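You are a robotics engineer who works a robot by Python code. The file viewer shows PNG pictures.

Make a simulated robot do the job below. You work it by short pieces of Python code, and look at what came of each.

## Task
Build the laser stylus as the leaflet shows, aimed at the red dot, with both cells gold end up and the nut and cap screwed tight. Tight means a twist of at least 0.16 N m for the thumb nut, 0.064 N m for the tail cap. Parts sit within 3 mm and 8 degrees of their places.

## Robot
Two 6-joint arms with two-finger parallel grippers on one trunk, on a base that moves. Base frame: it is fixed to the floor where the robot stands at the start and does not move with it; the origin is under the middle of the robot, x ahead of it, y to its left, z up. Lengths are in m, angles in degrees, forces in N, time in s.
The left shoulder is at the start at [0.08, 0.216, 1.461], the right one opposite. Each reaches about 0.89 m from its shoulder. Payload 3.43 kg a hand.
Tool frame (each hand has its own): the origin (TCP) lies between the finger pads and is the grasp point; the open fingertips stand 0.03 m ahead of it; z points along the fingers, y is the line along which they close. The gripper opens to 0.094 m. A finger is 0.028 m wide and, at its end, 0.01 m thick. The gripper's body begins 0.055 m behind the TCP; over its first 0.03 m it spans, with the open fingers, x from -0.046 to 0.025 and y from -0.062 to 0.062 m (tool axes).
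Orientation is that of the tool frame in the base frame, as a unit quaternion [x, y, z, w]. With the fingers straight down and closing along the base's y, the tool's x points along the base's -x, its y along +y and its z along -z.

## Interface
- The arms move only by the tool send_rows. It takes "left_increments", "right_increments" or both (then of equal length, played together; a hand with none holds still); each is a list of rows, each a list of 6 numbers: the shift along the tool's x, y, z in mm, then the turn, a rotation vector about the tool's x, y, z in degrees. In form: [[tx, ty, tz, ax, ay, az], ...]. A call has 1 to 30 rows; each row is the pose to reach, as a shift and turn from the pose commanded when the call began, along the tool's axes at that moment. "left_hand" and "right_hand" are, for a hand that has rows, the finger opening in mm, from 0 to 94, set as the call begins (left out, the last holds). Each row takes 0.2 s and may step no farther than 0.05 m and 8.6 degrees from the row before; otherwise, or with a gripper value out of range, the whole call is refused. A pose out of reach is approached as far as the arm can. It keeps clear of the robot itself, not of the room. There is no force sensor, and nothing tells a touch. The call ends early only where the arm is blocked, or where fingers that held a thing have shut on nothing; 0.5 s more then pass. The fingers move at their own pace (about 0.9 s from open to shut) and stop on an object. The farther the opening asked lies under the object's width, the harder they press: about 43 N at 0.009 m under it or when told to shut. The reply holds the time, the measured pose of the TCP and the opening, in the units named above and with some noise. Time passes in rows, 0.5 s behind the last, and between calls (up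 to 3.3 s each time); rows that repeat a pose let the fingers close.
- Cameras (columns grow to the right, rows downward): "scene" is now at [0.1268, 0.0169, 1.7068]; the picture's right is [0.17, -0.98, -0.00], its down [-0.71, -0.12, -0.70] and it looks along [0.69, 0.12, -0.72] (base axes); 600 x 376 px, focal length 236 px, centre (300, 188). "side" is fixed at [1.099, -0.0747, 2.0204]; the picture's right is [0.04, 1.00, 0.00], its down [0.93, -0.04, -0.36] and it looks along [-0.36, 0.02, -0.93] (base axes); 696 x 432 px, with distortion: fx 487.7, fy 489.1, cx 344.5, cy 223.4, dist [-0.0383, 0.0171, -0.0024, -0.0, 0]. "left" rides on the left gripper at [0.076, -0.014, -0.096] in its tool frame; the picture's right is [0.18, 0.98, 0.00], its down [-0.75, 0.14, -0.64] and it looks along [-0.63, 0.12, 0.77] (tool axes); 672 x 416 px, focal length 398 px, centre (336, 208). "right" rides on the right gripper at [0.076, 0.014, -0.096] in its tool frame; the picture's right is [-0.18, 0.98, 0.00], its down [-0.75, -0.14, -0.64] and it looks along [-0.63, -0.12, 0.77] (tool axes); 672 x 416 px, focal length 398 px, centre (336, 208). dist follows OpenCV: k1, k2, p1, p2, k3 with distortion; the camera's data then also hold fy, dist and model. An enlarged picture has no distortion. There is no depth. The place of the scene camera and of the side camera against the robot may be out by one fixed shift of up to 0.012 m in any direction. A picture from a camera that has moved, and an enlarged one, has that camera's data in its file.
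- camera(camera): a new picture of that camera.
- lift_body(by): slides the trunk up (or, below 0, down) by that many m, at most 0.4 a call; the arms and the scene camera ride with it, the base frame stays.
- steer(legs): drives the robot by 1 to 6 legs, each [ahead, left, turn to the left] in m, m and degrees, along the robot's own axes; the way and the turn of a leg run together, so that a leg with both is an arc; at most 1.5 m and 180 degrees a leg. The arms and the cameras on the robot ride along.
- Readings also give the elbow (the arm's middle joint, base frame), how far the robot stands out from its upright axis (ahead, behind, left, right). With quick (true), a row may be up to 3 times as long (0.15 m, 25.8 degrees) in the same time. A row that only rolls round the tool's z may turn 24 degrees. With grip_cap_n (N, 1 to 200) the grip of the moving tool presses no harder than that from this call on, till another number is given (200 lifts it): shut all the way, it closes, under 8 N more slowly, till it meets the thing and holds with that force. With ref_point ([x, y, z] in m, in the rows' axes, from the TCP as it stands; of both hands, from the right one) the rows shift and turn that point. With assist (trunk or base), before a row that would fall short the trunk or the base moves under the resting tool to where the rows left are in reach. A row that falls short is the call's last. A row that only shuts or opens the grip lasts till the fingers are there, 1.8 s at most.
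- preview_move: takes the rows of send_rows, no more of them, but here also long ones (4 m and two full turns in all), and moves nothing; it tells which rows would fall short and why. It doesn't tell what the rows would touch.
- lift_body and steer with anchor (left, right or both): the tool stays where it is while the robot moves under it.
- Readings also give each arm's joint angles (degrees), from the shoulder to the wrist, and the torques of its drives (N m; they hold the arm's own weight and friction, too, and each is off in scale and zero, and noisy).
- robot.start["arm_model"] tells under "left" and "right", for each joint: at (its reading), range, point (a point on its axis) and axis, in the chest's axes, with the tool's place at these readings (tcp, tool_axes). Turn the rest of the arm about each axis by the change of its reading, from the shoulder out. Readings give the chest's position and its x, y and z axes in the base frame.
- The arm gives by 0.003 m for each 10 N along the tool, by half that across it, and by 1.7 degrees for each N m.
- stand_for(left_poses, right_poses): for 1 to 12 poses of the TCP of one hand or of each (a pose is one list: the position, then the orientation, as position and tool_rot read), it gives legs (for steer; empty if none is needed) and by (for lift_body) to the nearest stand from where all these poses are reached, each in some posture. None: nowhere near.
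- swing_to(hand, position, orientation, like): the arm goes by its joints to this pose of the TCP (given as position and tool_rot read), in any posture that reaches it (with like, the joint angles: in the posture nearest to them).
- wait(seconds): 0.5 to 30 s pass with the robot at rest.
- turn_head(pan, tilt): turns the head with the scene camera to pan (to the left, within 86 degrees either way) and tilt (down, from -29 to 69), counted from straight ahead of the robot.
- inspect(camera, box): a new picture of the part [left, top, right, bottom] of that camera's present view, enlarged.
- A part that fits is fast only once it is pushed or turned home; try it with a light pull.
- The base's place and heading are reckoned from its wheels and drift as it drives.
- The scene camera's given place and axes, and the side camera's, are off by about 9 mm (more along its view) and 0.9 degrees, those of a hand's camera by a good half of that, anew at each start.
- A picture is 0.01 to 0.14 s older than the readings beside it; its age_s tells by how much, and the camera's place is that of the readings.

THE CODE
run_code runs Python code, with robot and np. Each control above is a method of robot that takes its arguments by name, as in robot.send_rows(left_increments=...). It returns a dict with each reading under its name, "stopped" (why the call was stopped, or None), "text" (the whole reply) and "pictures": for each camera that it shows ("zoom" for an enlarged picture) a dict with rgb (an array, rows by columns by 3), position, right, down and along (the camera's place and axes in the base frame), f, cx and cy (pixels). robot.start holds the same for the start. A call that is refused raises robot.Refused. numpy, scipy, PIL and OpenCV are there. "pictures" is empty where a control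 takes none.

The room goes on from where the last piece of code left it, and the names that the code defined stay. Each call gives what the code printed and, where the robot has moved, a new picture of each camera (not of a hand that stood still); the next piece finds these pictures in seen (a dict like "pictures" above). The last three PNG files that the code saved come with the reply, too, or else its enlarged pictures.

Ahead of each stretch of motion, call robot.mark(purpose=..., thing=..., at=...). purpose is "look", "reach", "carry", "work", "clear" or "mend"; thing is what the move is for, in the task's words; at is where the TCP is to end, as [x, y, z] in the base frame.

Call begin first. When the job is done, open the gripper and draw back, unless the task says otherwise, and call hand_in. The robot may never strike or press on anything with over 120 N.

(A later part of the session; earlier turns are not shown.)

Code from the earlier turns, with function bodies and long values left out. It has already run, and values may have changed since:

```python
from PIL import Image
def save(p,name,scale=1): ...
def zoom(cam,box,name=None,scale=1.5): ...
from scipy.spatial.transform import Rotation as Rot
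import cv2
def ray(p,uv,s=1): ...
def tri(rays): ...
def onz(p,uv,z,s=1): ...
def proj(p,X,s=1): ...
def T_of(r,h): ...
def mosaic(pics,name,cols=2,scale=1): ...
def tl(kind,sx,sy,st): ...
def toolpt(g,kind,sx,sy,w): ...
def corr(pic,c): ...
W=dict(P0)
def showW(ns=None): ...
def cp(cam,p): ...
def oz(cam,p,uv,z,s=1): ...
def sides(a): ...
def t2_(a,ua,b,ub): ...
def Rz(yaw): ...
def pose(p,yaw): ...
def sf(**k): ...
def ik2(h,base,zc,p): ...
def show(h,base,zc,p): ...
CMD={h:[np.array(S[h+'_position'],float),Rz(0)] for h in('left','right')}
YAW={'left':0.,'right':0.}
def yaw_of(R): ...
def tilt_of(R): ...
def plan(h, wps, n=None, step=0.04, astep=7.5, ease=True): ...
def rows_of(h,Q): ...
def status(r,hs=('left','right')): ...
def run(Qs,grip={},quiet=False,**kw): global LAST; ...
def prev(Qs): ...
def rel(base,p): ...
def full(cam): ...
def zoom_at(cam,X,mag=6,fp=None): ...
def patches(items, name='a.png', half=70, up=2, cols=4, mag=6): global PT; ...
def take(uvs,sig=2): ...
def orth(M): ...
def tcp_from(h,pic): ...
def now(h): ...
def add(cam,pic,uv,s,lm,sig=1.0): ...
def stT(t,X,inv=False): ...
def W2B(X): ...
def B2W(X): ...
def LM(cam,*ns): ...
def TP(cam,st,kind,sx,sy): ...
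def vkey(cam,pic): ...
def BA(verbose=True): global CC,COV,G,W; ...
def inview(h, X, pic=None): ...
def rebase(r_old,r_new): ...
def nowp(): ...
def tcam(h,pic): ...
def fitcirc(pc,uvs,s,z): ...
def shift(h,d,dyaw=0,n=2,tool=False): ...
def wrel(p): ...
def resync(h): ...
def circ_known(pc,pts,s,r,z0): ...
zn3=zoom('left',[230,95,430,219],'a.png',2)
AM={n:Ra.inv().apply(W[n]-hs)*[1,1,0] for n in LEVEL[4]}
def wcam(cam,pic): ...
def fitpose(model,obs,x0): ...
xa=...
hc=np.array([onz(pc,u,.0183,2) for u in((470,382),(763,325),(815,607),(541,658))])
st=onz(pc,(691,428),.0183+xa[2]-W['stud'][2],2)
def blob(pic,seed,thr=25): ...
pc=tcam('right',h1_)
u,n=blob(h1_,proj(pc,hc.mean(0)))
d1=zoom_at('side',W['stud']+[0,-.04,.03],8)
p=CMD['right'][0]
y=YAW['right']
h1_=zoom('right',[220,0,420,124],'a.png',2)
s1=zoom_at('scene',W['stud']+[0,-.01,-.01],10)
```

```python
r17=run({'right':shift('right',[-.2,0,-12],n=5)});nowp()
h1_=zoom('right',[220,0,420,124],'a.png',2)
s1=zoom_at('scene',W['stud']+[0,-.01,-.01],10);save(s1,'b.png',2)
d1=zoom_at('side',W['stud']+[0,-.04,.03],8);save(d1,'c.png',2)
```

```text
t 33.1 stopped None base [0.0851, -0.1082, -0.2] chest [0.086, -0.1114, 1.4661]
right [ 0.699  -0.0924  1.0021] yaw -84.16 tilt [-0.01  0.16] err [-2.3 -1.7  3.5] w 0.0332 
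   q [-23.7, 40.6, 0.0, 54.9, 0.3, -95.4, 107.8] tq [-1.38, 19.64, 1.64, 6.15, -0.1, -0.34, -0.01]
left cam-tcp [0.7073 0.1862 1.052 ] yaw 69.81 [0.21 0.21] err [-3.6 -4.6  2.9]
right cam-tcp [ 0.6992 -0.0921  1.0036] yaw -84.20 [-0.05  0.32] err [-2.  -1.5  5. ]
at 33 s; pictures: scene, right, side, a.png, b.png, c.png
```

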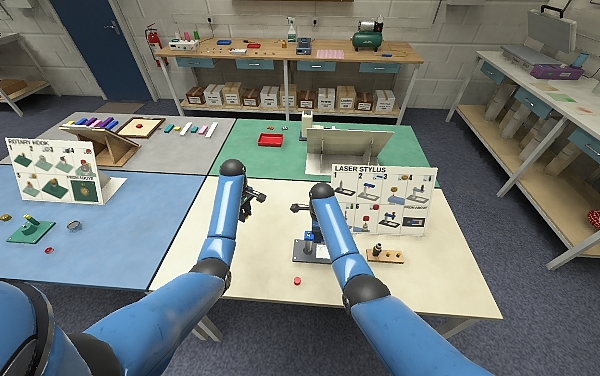

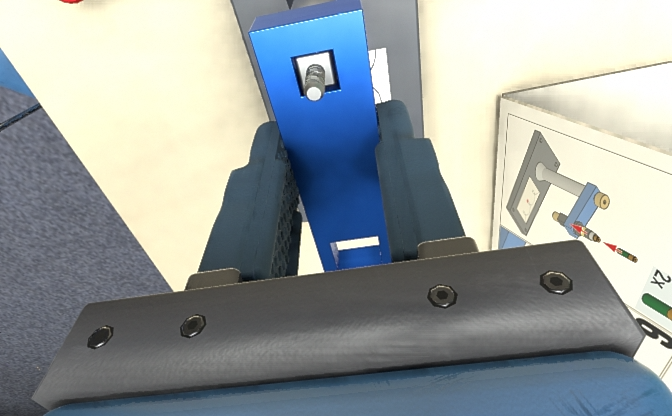

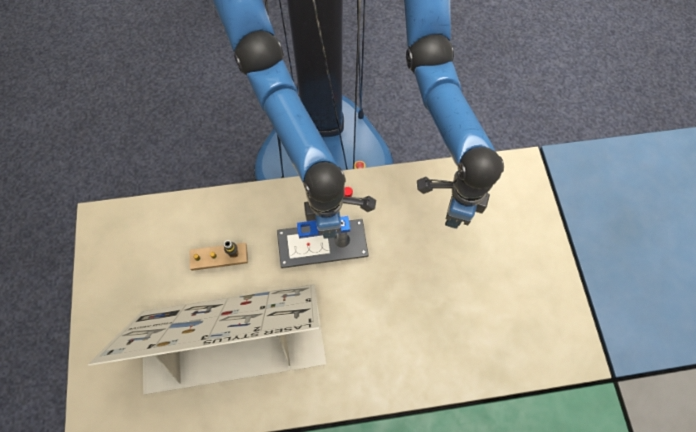

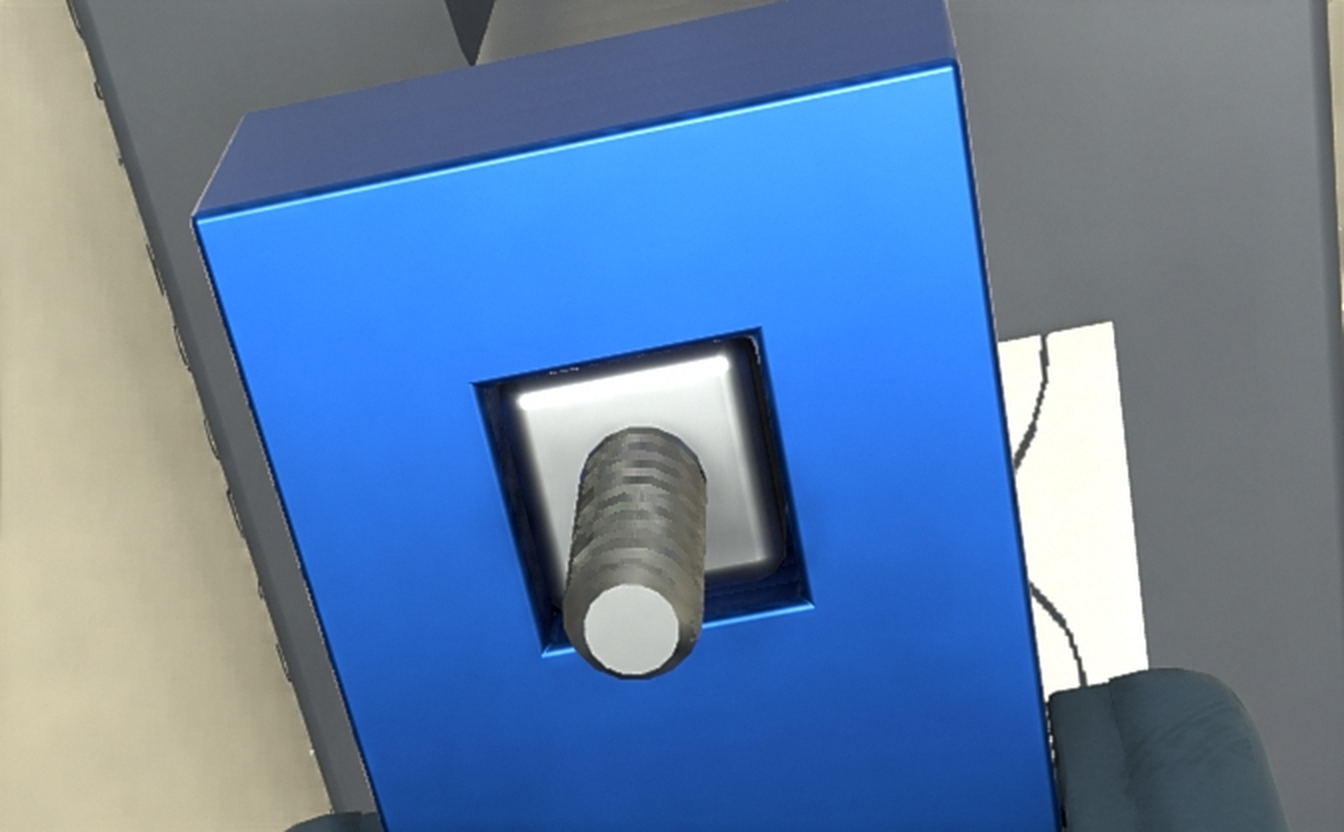

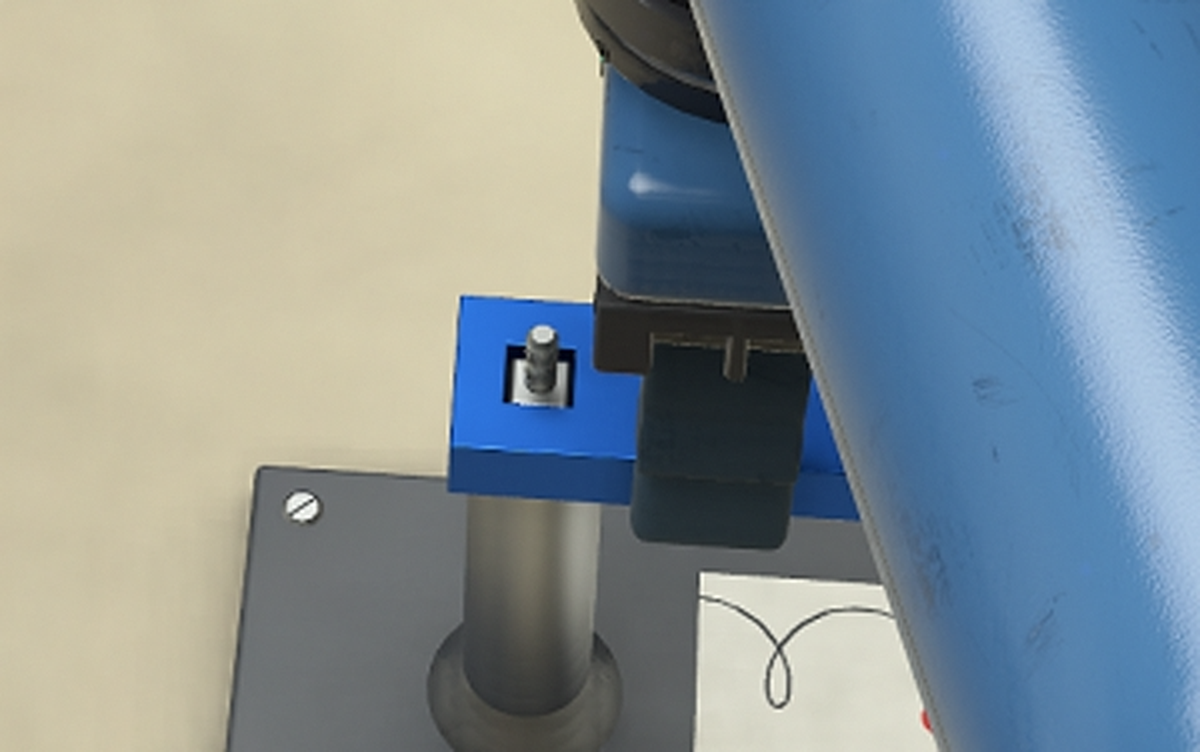

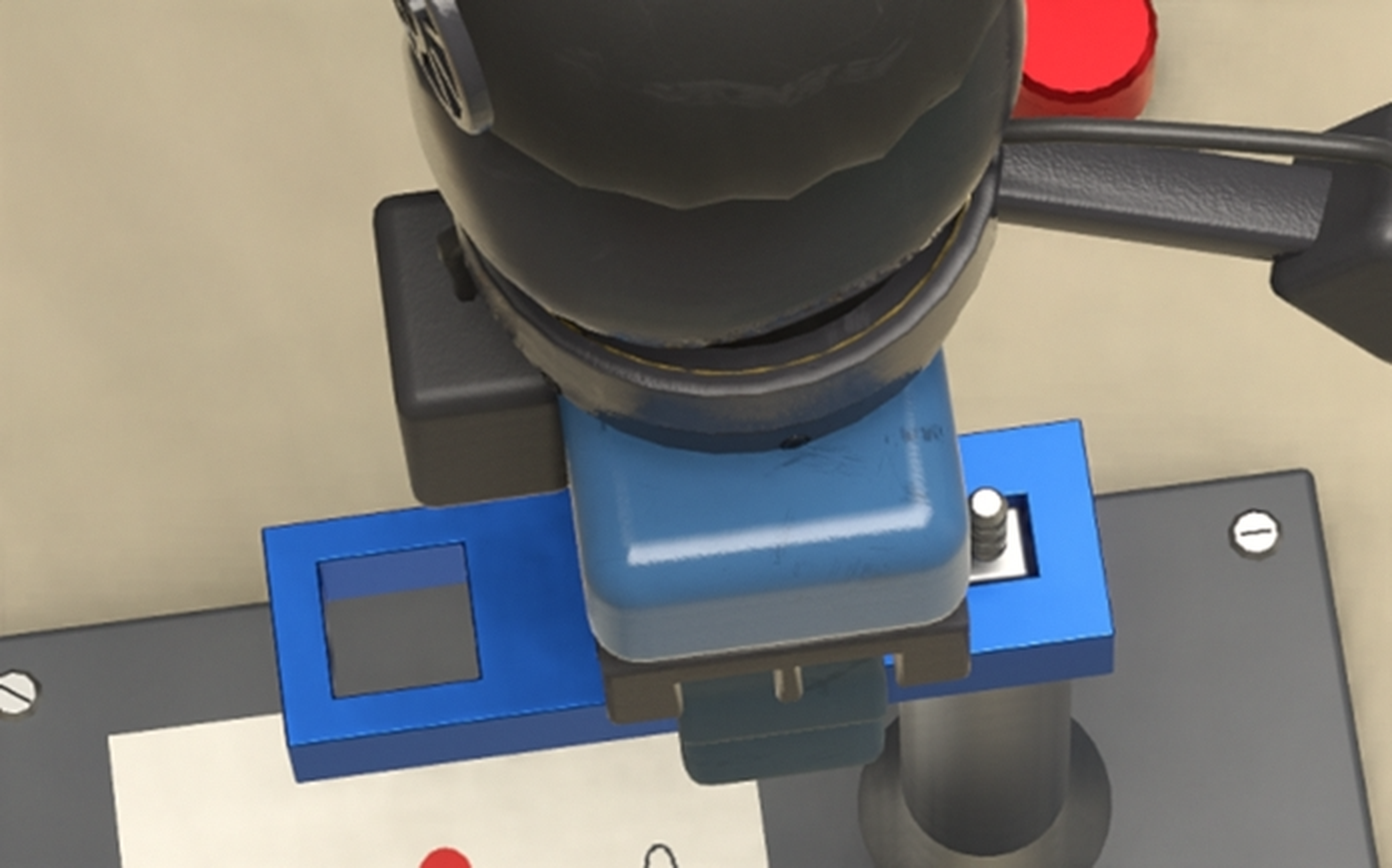

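```python
xa=fitpose(AM,[(wcam('scene',s1),2,dict(aNL=(460,295),aNR=(450,445),h2=(506,343),h3=(577,347),h4=(574,408),h1=(502,404))),
 (wcam('side',d1),2,dict(aNR=(1080,419),aNL=(1114,632),aFR=(262,528),aFL=(288,746),h1=(1028,492),h2=(1040,577),H1=(466,541),H2=(482,679),H3=(332,699),H4=(317,561)))],[.696,-.061,1.0,-84,0,0])
pc=tcam('right',h1_);c0=onz(pc,(191,215),.0183,2)
for t in(.013,.014,.015,.016): print(t,((onz(pc,(243,115),.0183+t,2)-c0)*1000).round(2))
print(tri([ray(wcam('scene',s1),(543,335),2),ray(wcam('side',d1),(986,502),2)]))
for t in(.013,.014,.015): print(t,proj(wcam('scene',s1),xa[:3]+Rot.from_euler('ZYX',xa[3:],degrees=True).apply(AM['aNR']-[0,0,t]),2))
```

```text
fit [ 0.696  -0.061   0.9854] [-84.19   0.86   0.81] rms 1.0
0.013 [ 0.58  0.56 13.  ]
0.014 [ 0.35  0.34 14.  ]
0.015 [ 0.13  0.11 15.  ]
0.016 [-0.09 -0.11 16.  ]
(array([ 0.69563955, -0.06135423,  0.99933334]), [np.float64(7.548202686186665e-05), np.float64(7.548202686187887e-05)])
0.013 [447.07315475 484.16317144]
0.014 [446.93325697 487.01257817]
0.015 [446.79358699 489.8573454 ]
at 33 s; pictures: none, as the robot has not moved
```

```python
robot.mark(purpose='work',thing='blue arm (press home on the post)',at=[0.699,-0.092,1.002])
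r18=run({'right':shift('right',[0,0,-3.5],n=2)})
robot.mark(purpose='clear',thing='blue arm',at=[0.699,-0.092,1.003])
r19=run({'right':shift('right',[0,0,5.5],n=2)},grip={'right':52})
h1_=zoom('right',[220,0,420,124],'a.png',2)
s1=zoom_at('scene',W['stud']+[0,-.01,-.01],10);save(s1,'b.png',2)
d1=zoom_at('side',W['stud']+[0,-.04,.03],8);save(d1,'c.png',2)
```

```text
t 33.9 stopped None base [0.0852, -0.1082, -0.2] chest [0.0857, -0.1117, 1.4662]
right [ 0.699  -0.0926  1.0019] yaw -84.16 tilt [0.13 0.66] err [-2.3 -1.9  6.8] w 0.0332 
   q [-23.6, 40.4, 0.0, 55.1, 0.6, -95.2, 107.8] tq [-1.65, 14.35, 1.32, 3.62, 0.05, 0.29, -0.14]
t 35.1 stopped None base [0.0852, -0.1082, -0.2] chest [0.0855, -0.1105, 1.4654]
right [ 0.6996 -0.0927  1.0017] yaw -84.25 tilt [-0.17  0.15] err [-1.7 -2.   1.1] w 0.0524 
   q [-23.7, 40.3, 0.0, 55.1, 0.1, -95.5, 107.8] tq [-1.29, 20.26, 0.96, 7.42, -0.18, -0.44, -0.15]
at 35 s; pictures: scene, right, side, a.png, b.png, c.png
```

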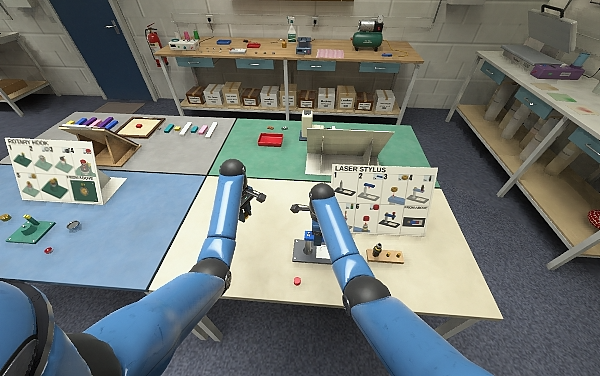

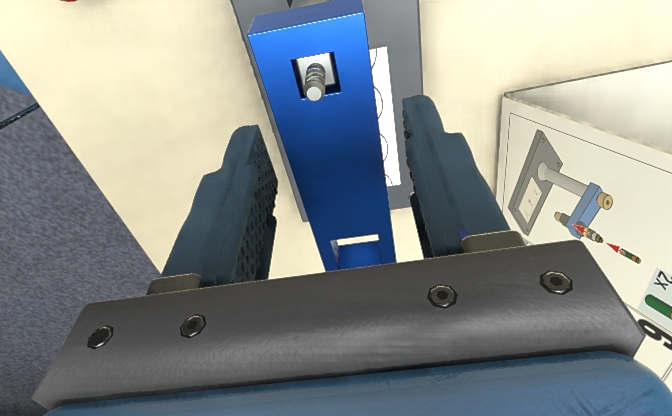

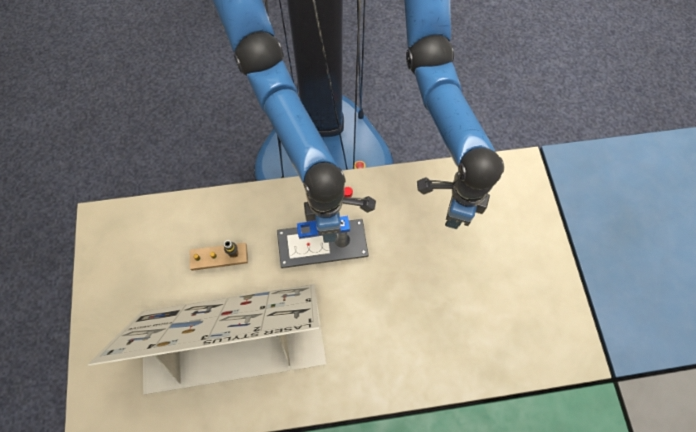

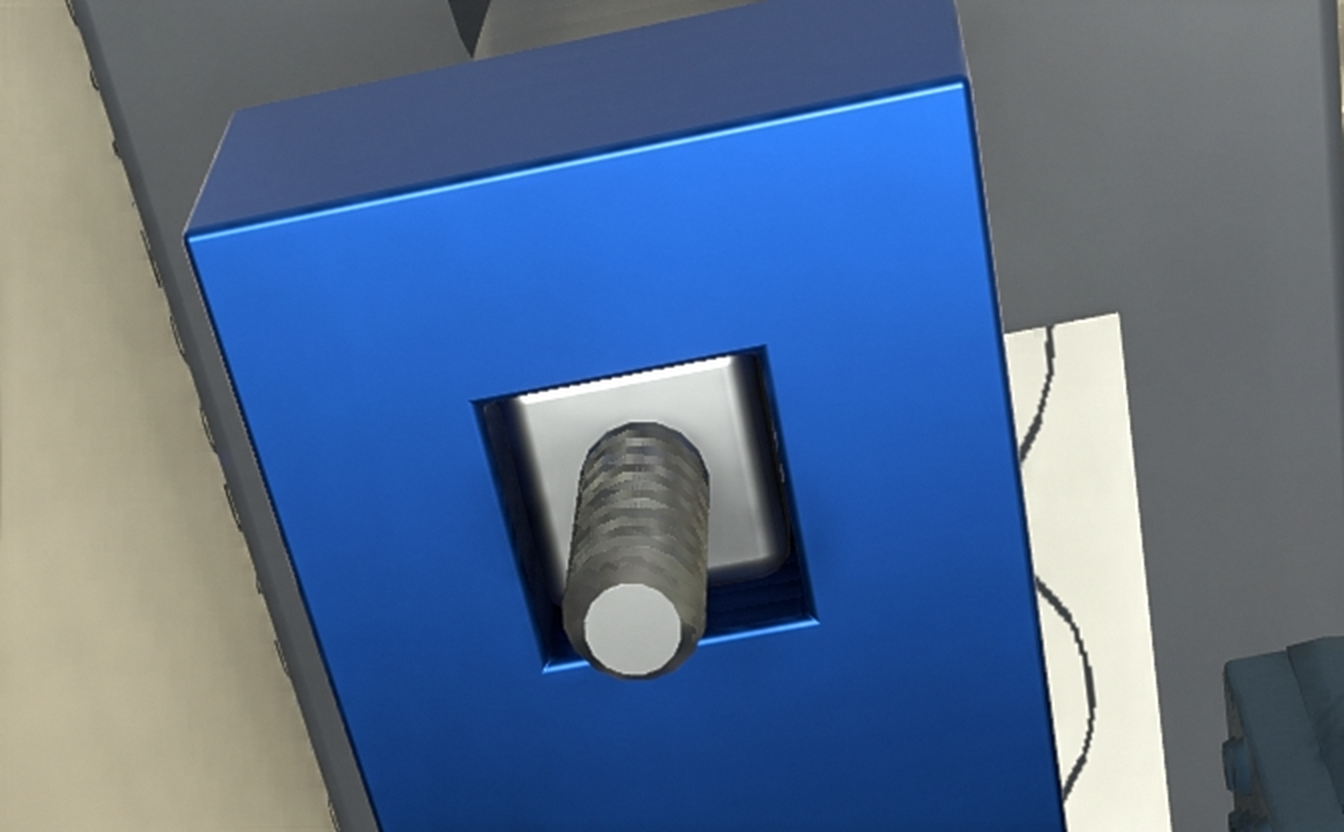

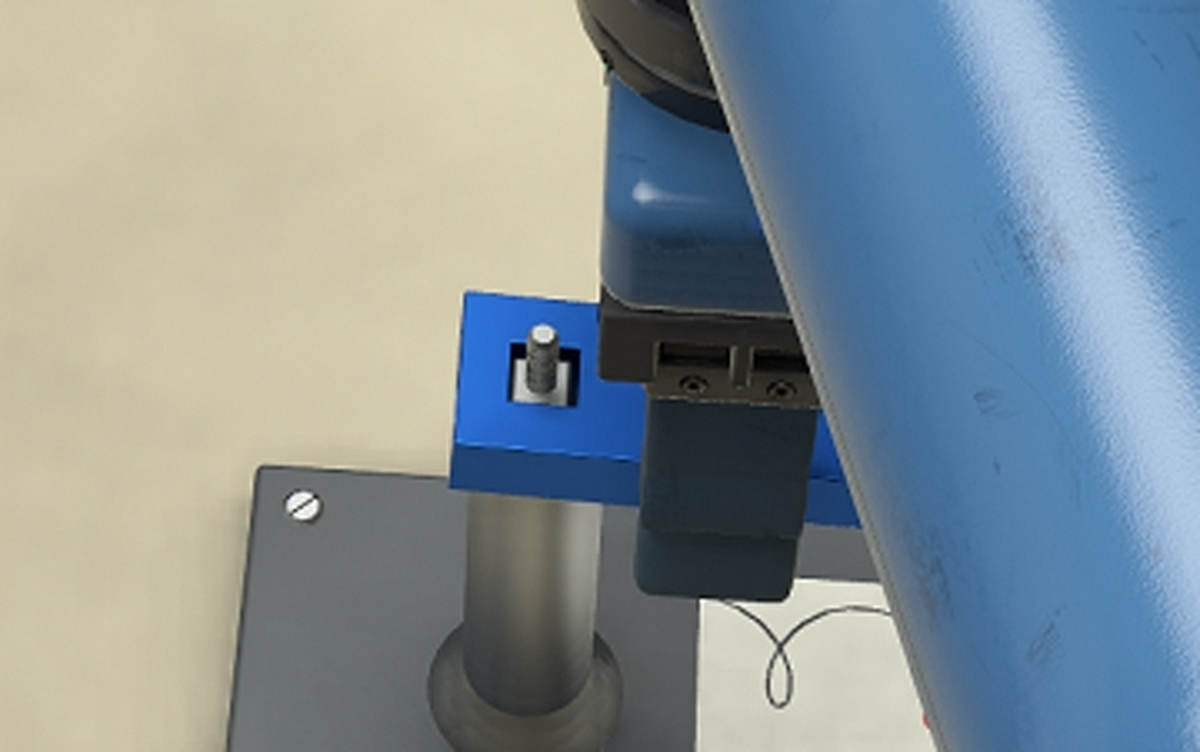

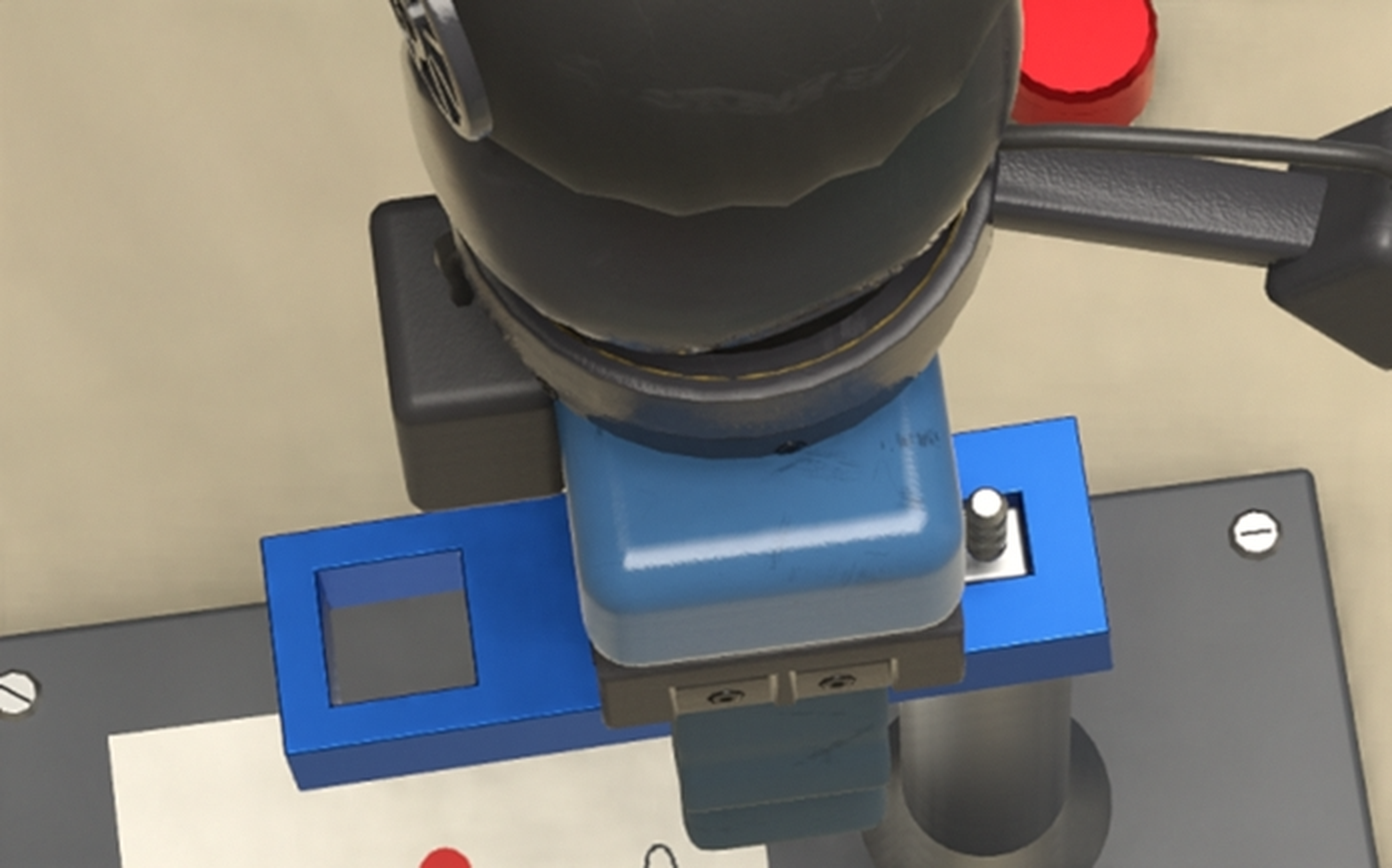

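```python
CMD['right'][0]=CMD['right'][0]+np.array([-1.7,-1.5,.7])/1000;CMD['left'][0]=CMD['left'][0]+np.array([-2.3,-3.3,1])/1000
p=CMD['right'][0];y=YAW['right'];Bp=W2B(W['barrel']);Sp=W2B(W['stud'])
QR=plan('right',[[p[0],p[1]-.002,1.035,y],[Bp[0]-.008,-.22,1.045,y],[Bp[0],Bp[1],1.015,y]],n=15)
print(QR.round(3)[:, :3].tolist())
pl=CMD['left'][0];f=(QR[:,1]-p[1])/(QR[-1,1]-p[1]);Q0=plan('left',[[Sp[0],Sp[1],1.038,149]],n=15)
QL=np.array([list(pl+(np.array([Sp[0],Sp[1],1.038])-pl)*[a,a,a**3])+[q[3]] for a,q in zip(f,Q0)])
pv=robot.preview_move(left_increments=rows_of('left',QL),right_increments=rows_of('right',QR))['text'];print(pv)
if 'every row' in pv:
    robot.mark(purpose='carry',thing='thumb nut onto the stud (right hand draws back toward the laser barrel)',at=[float(Sp[0]),float(Sp[1]),1.02])
    r20=run({'left':QL,'right':QR},grip={'right':46});nowp()
    h1_=zoom('left',[200,40,470,207],'a.png',2)
    s1=zoom_at('scene',W['stud']+[0,-.03,.0],7);save(s1,'b.png',2)
    d1=zoom_at('side',W['stud']+[0,-.04,.03],8);save(d1,'c.png',2)
```

```text
[[0.7, -0.092, 1.01], [0.7, -0.093, 1.029], [0.7, -0.097, 1.037], [0.701, -0.109, 1.04], [0.704, -0.13, 1.042], [0.707, -0.156, 1.043], [0.711, -0.183, 1.044], [0.714, -0.208, 1.045], [0.716, -0.229, 1.045], [0.718, -0.25, 1.042], [0.719, -0.27, 1.037], [0.721, -0.29, 1.031], [0.722, -0.311, 1.023], [0.723, -0.324, 1.017], [0.723, -0.329, 1.015]]
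every row is in reach
t 38.5 stopped None base [0.0852, -0.1082, -0.2] chest [0.0857, -0.1104, 1.4654]
left [ 0.6952 -0.0615  1.0376] yaw 148.57 tilt [0.03 0.11] err [-0.9 -1.  -0.4] w 0.0261 
   q [-17.4, 34.8, 0.0, 71.4, -0.2, -106.1, 166.1] tq [-0.3, 18.13, -0.51, 6.77, 0.09, 0.02, -0.12]
right [ 0.7221 -0.3283  1.0132] yaw -84.25 tilt [-0.17  0.15] err [-0.9  0.5 -1.8] w 0.0463 
   q [0.1, 35.1, 0.0, 66.7, 0.1, -101.9, 84.0] tq [-0.21, 18.64, 0.54, 7.07, -0.25, -0.44, -0.17]
left cam-tcp [ 0.6951 -0.062   1.0373] yaw 148.74 [0.16 0.11] err [-1.  -1.6 -0.7]
right cam-tcp [ 0.7232 -0.3292  1.0136] yaw -84.21 [-0.13  0.12] err [ 0.2 -0.3 -1.4]
at 38 s; pictures: scene, right, left, side, a.png, b.png, c.png
```

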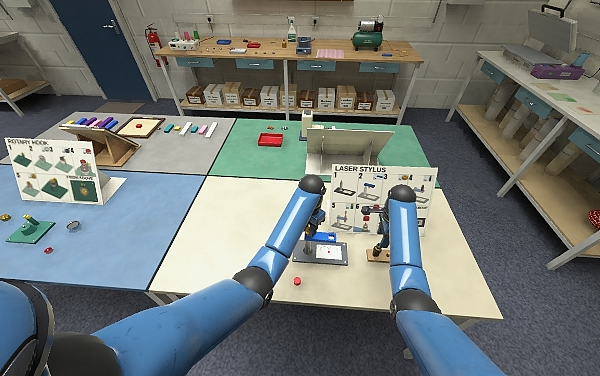

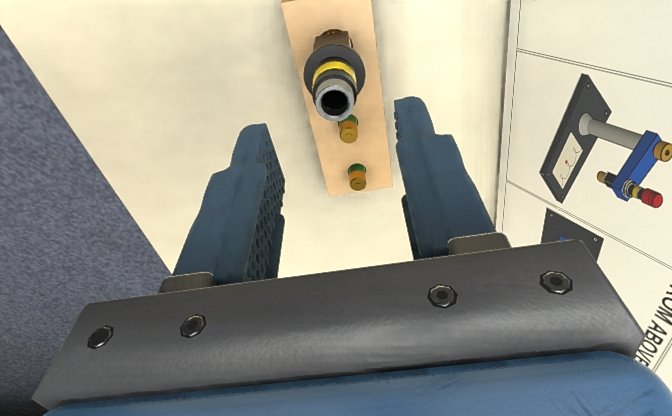

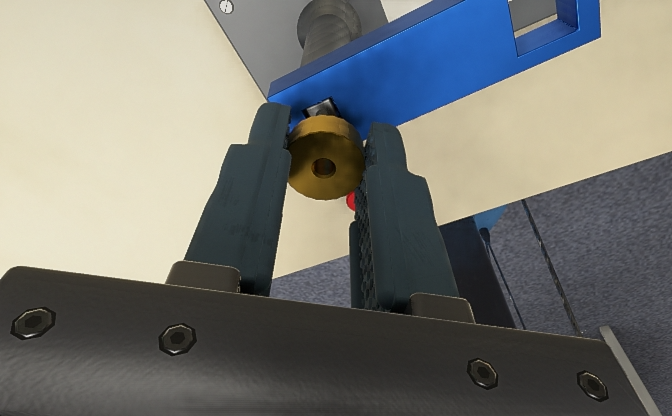

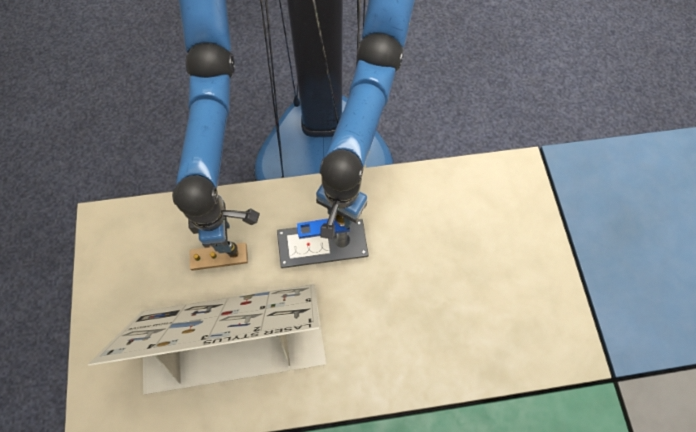

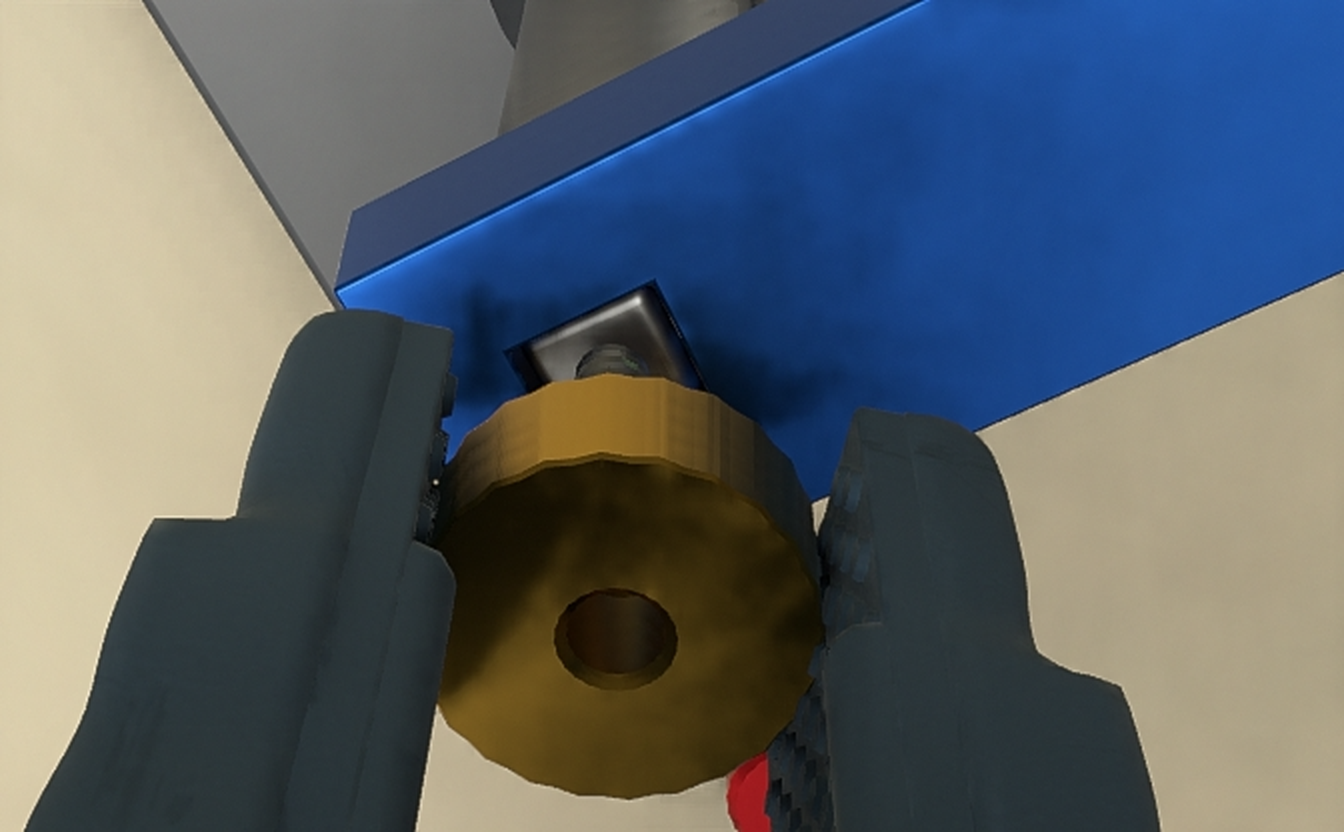

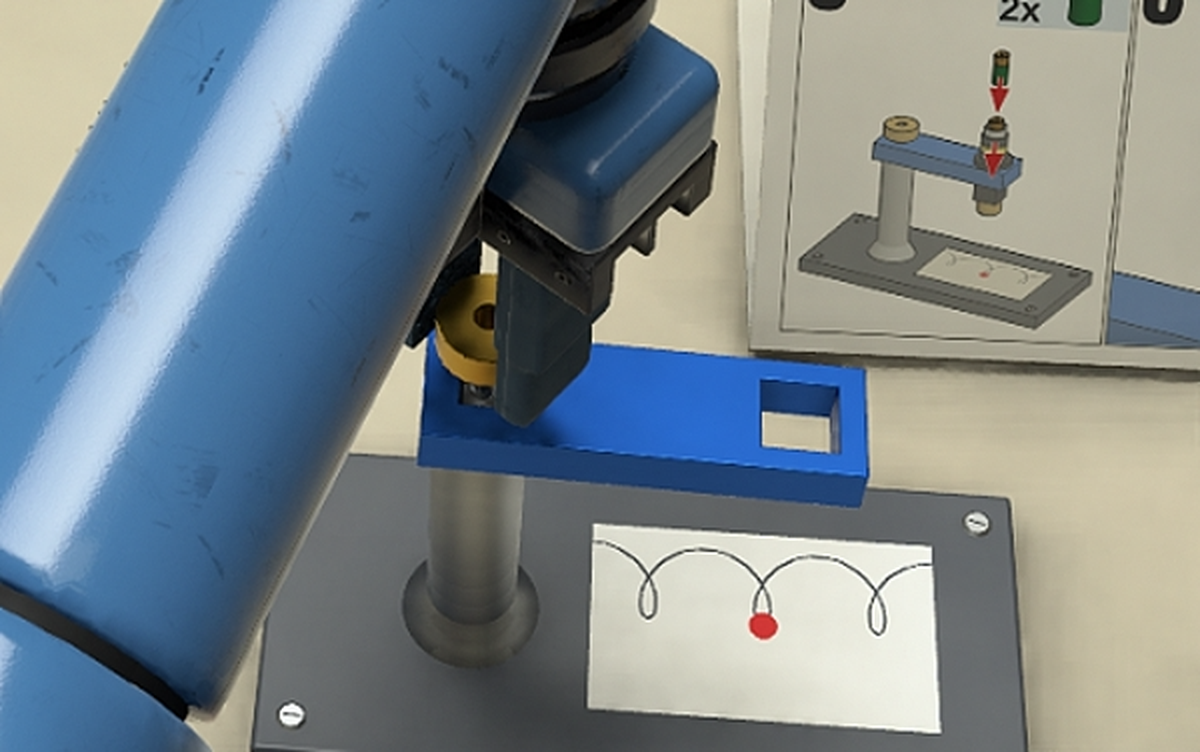

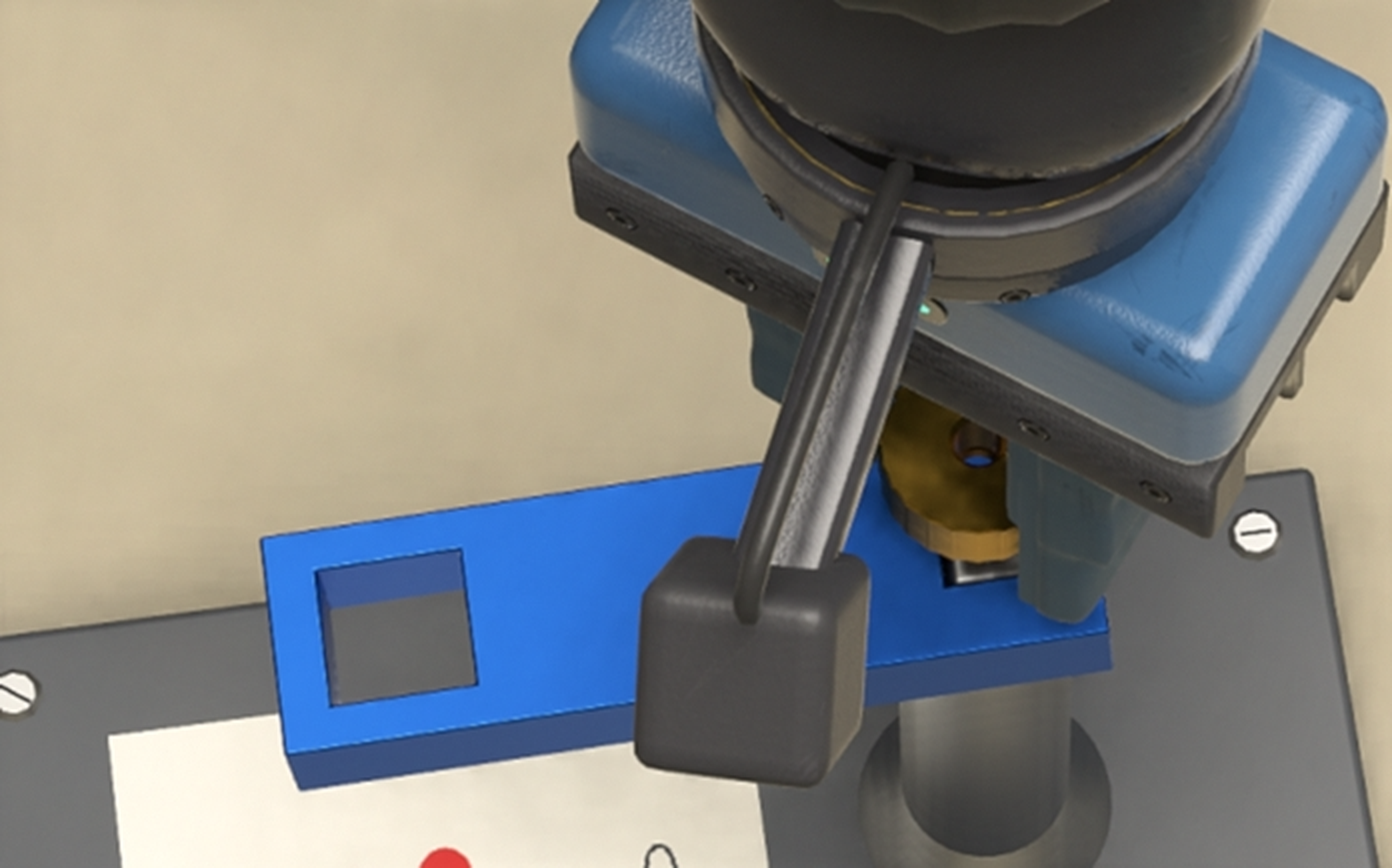

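```python
AX=np.array([.69567,-.06138])
X,e=tri([ray(wcam('scene',s1),(489,317),2),ray(wcam('side',d1),(978.5,441),2)]);print(X,e,(AX-X[:2])*1000)
pts=[(465,281),(534,252),(614,240),(695,246),(768,270),(829,309),(408,610),(452,650),(510,684),(576,704),(644,708),(714,699),(778,677),(834,643)]
nt=circ_known(tcam('left',zn3),pts,2,.0139,.016);print('nut in tool',nt*1000,onz(tcam('left',h1_),(616,638.5),.0165,2)*1000)
pc=tcam('left',h1_);zb_=.0165+X[2]-.9828
x,e=fitcirc(pc,[(576,372),(582,356),(596,347),(610,344),(626,348),(639,359),(644,374)],2,zb_);print(x*1000,e,CMD['left'][1].apply([x[0],x[1],0])*1000)
xa=fitpose(AM,[(wcam('scene',s1),2,dict(aFL=(866,369),aFR=(868,476),aNR=(420,430),H2=(760,379),H3=(840,386),H4=(841,455),H1=(761,447))),
 (wcam('side',d1),2,dict(aNR=(1075,416),aNL=(1109,630),aFR=(260,538),aFL=(286,753),h1=(1023,491),h2=(1034,575),H1=(463,548),H2=(478,685),H3=(329,707),H4=(314,570)))],[.696,-.061,1.0,-84,0,0])
def overlay(pic,pc,circles,name,s=2,gamma=1,polys=[]):
    im=np.array(Image.fromarray(np.clip(255*(pic['rgb']/255.)**gamma,0,255).astype('uint8')).resize((int(pic['rgb'].shape[1]*s),int(pic['rgb'].shape[0]*s)),Image.BICUBIC))
    for c,r in circles:
        for a in np.radians(np.arange(0,360,10)):
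            u=proj(pc,np.array(c)+r*np.array([np.cos(a),np.sin(a),0]),s)-.5;cv2.circle(im,(int(round(u[0]*8)),int(round(u[1]*8))),8,(0,255,0),-1,cv2.LINE_AA,3)
    for P in polys:
        U=np.array([proj(pc,x,s)-.5 for x in P]);cv2.polylines(im,[np.round(U*8).astype(np.int32)],True,(255,0,255),1,cv2.LINE_AA,3)
    Image.fromarray(im).save(name)
s2=zoom_at('scene',X,20);d2=zoom_at('side',X,18)
overlay(s2,wcam('scene',s2),[(X,.0139),(X,.00415),(X-[0,0,.011],.0139)],'a.png',1.5,.6);overlay(d2,wcam('side',d2),[(X,.0139),(X,.00415),(X-[0,0,.011],.0139)],'b.png',1.5,.6)
```

```text
[ 0.69454716 -0.06237399  1.01980011] [np.float64(3.2800367852907204e-05), np.float64(3.2800367852909704e-05)] [1.12284294 0.9939866 ]
nut in tool [ 0.30442931  0.05854492 17.05363308] [ 0.56111579 -0.11034708 16.5       ]
[ 0.48307061 -1.73017975  2.75598506] 4.13865632511016e-05 [1.30518078 1.23425375 0.        ]
fit [ 0.6964 -0.0617  0.9867] [-84.42   3.72   1.41] rms 1.04
at 38 s; pictures: a.png, b.png
```

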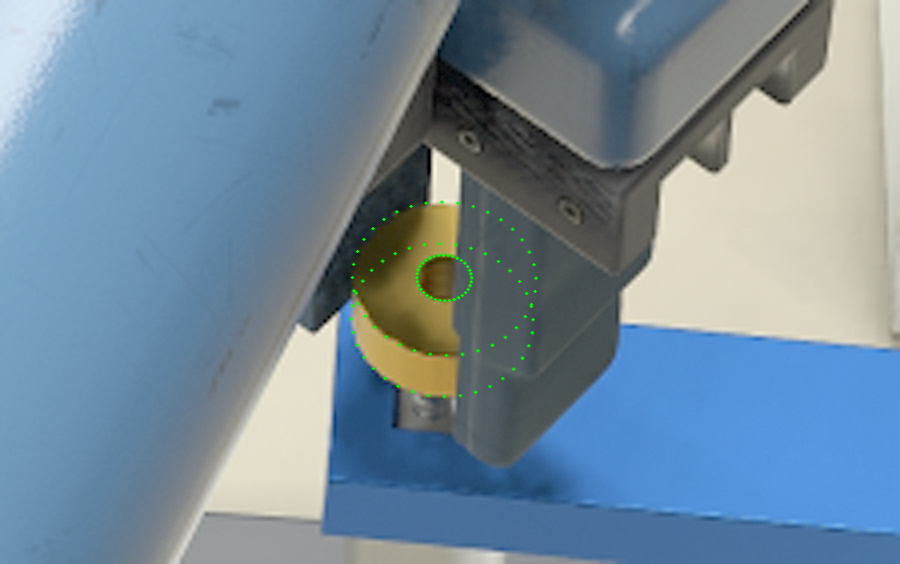

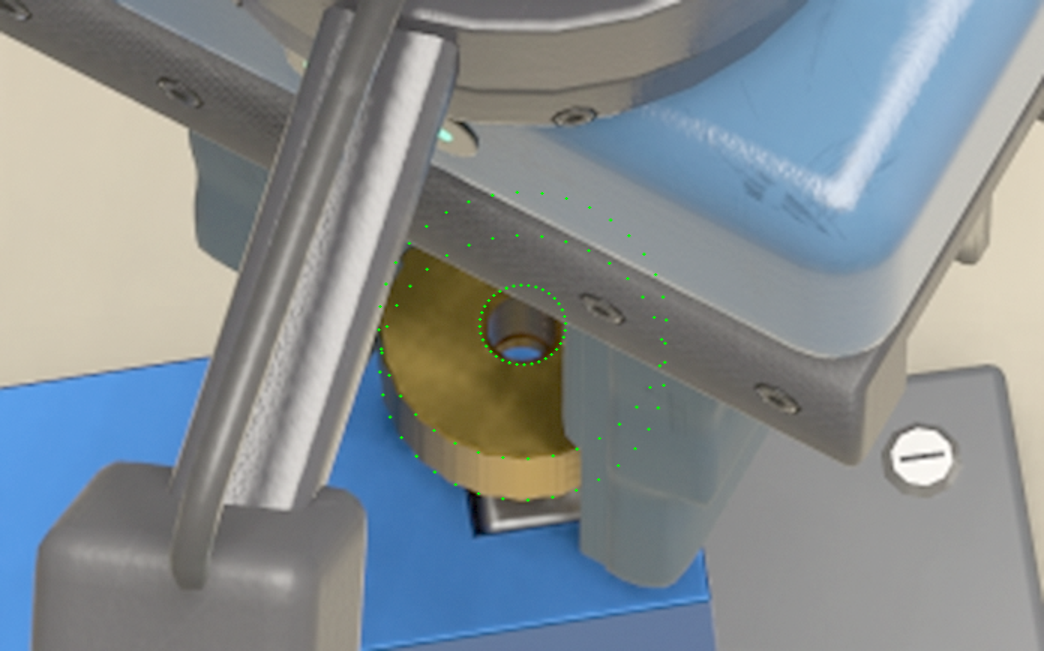

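```python
def nutview(X,g=.6):
    global s2,d2,h2
    s2=zoom_at('scene',np.r_[AX,1.005],20);d2=zoom_at('side',np.r_[AX,1.005],18);h2=zoom('left',[230,70,430,194])
    cs=[(X,.0139),(X,.00415),(X-[0,0,.011],.0139)]
    overlay(s2,wcam('scene',s2),cs,'a.png',1.5,g);overlay(d2,wcam('side',d2),cs,'b.png',1.5,g)
    overlay(h2,tcam('left',h2),[([.0004,0,.0168+X[2]-.9828],.0028)],'c.png',1.5,g)
r21=run({'left':shift('left',[1.15,1.1,-5],n=3)});nowp()
nutview(np.r_[AX,1.015])
```

```text
t 39.5 stopped None base [0.0852, -0.1082, -0.2] chest [0.0857, -0.1106, 1.4654]
left [ 0.6968 -0.0605  1.0319] yaw 149.15 tilt [0. 0.] err [-0.5 -1.1 -1.1] w 0.0261 
   q [-17.2, 34.9, 0.0, 70.3, -0.1, -105.1, 166.4] tq [-0.68, 18.87, -0.22, 6.81, 0.02, 0.04, -0.09]
left cam-tcp [ 0.696  -0.0611  1.0326] yaw 149.29 [-0.    0.08] err [-1.2 -1.7 -0.4]
right cam-tcp [ 0.7235 -0.3293  1.0141] yaw -84.22 [-0.12  0.1 ] err [ 0.5 -0.5 -0.9]
at 40 s; pictures: scene, left, side, a.png, b.png, c.png
```

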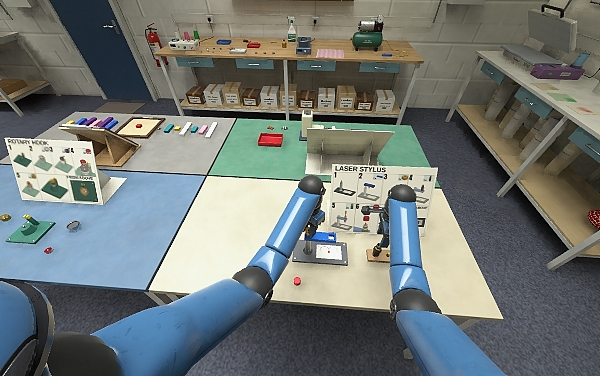

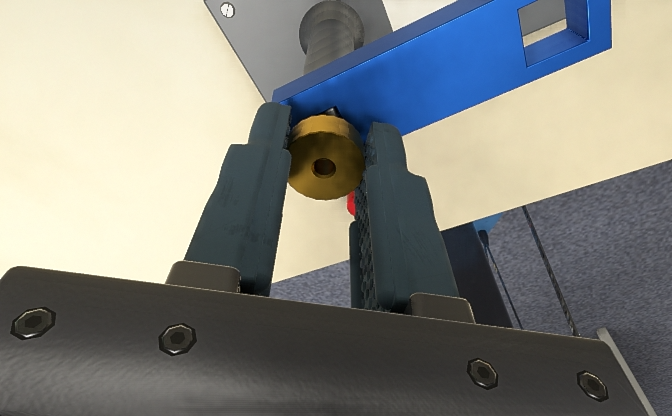

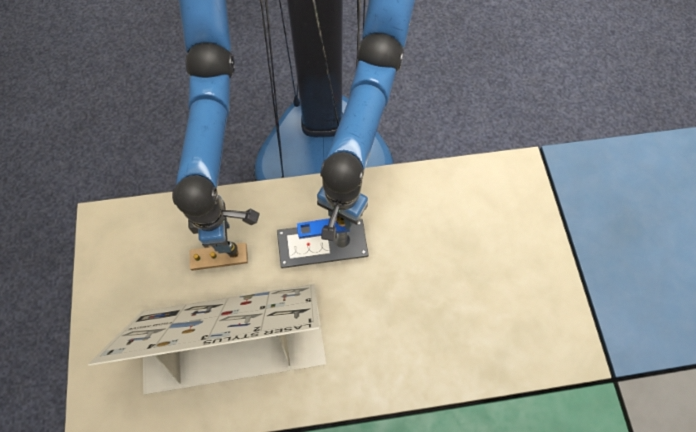

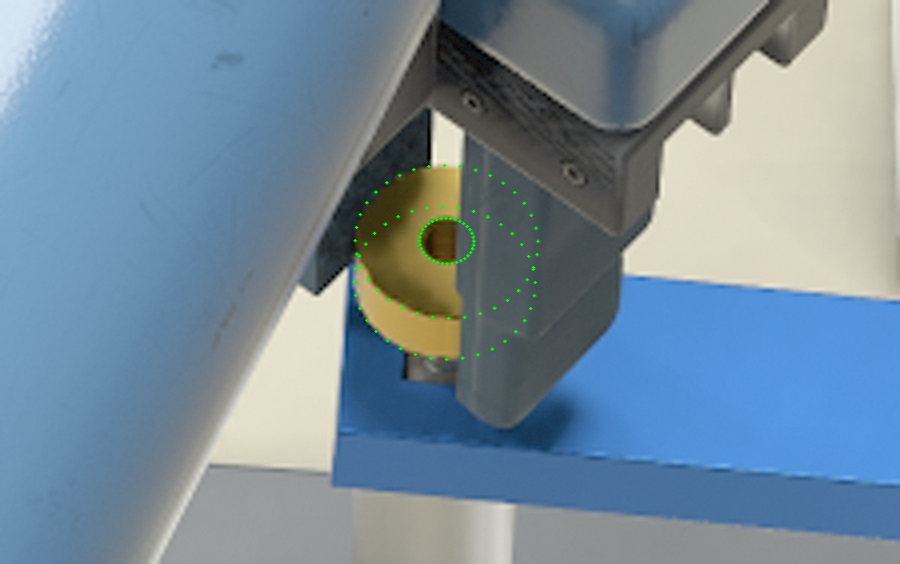

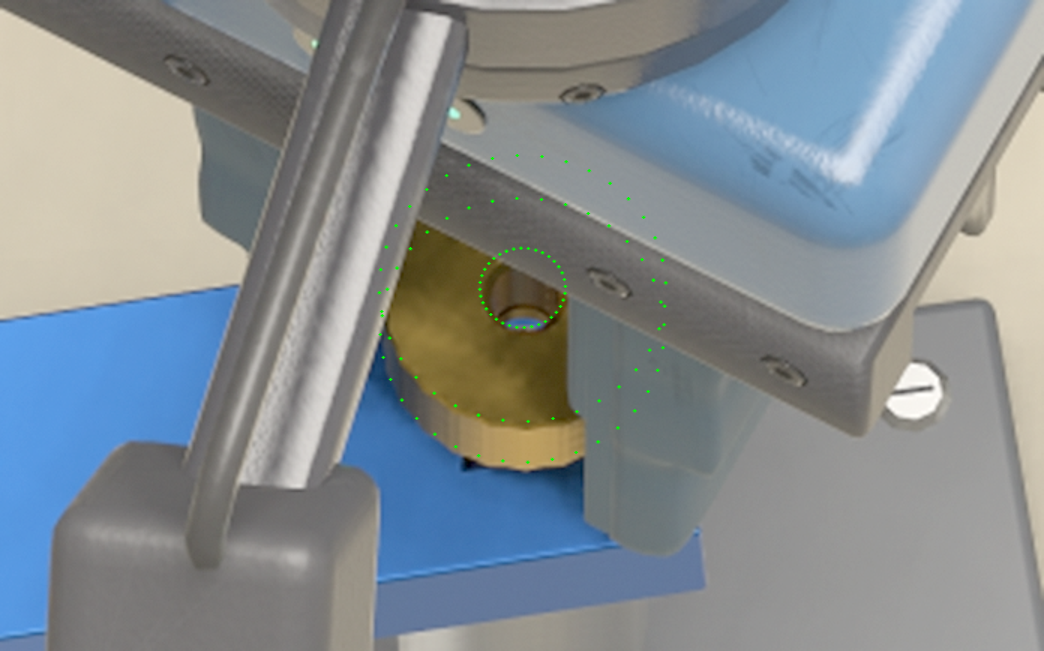

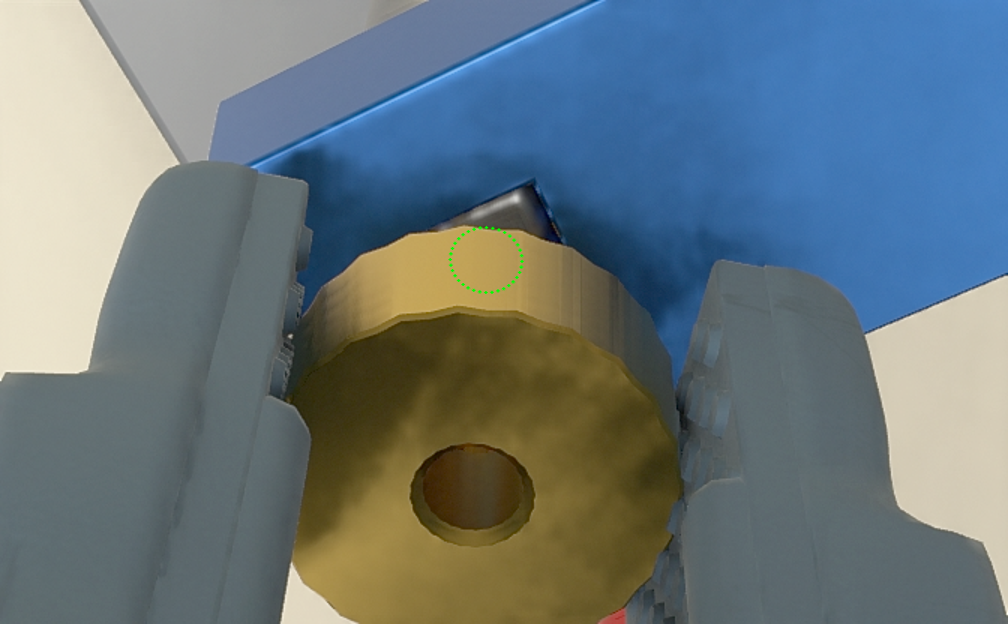

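```python
p=CMD['left'][0];y=YAW['left']
r22=run({'left':np.array([list(p+np.array(d)/1000)+[y] for d in([-.4,-.3,-1],[-.4,-.3,-3],[-.4,-.3,-5.5],[-.4,-.3,-8])])});nowp()
nutview(np.r_[AX,1.007])
```

```text
t 40.8 stopped None base [0.0852, -0.1082, -0.2] chest [0.0857, -0.1105, 1.4654]
left [ 0.6959 -0.0593  1.0231] yaw 149.15 tilt [0. 0.] err [-1.   0.4 -1.9] w 0.0261 
   q [-17.1, 34.6, 0.0, 69.4, -0.1, -103.9, 166.4] tq [-1.27, 17.73, -0.43, 7.03, -0.02, 0.11, 0.01]
left cam-tcp [ 0.6961 -0.0597  1.0242] yaw 149.26 [0.02 0.05] err [-0.8 -0.  -0.8]
right cam-tcp [ 0.7235 -0.3293  1.0141] yaw -84.23 [-0.12  0.1 ] err [ 0.5 -0.5 -0.9]
at 41 s; pictures: scene, left, side, a.png, b.png, c.png
```

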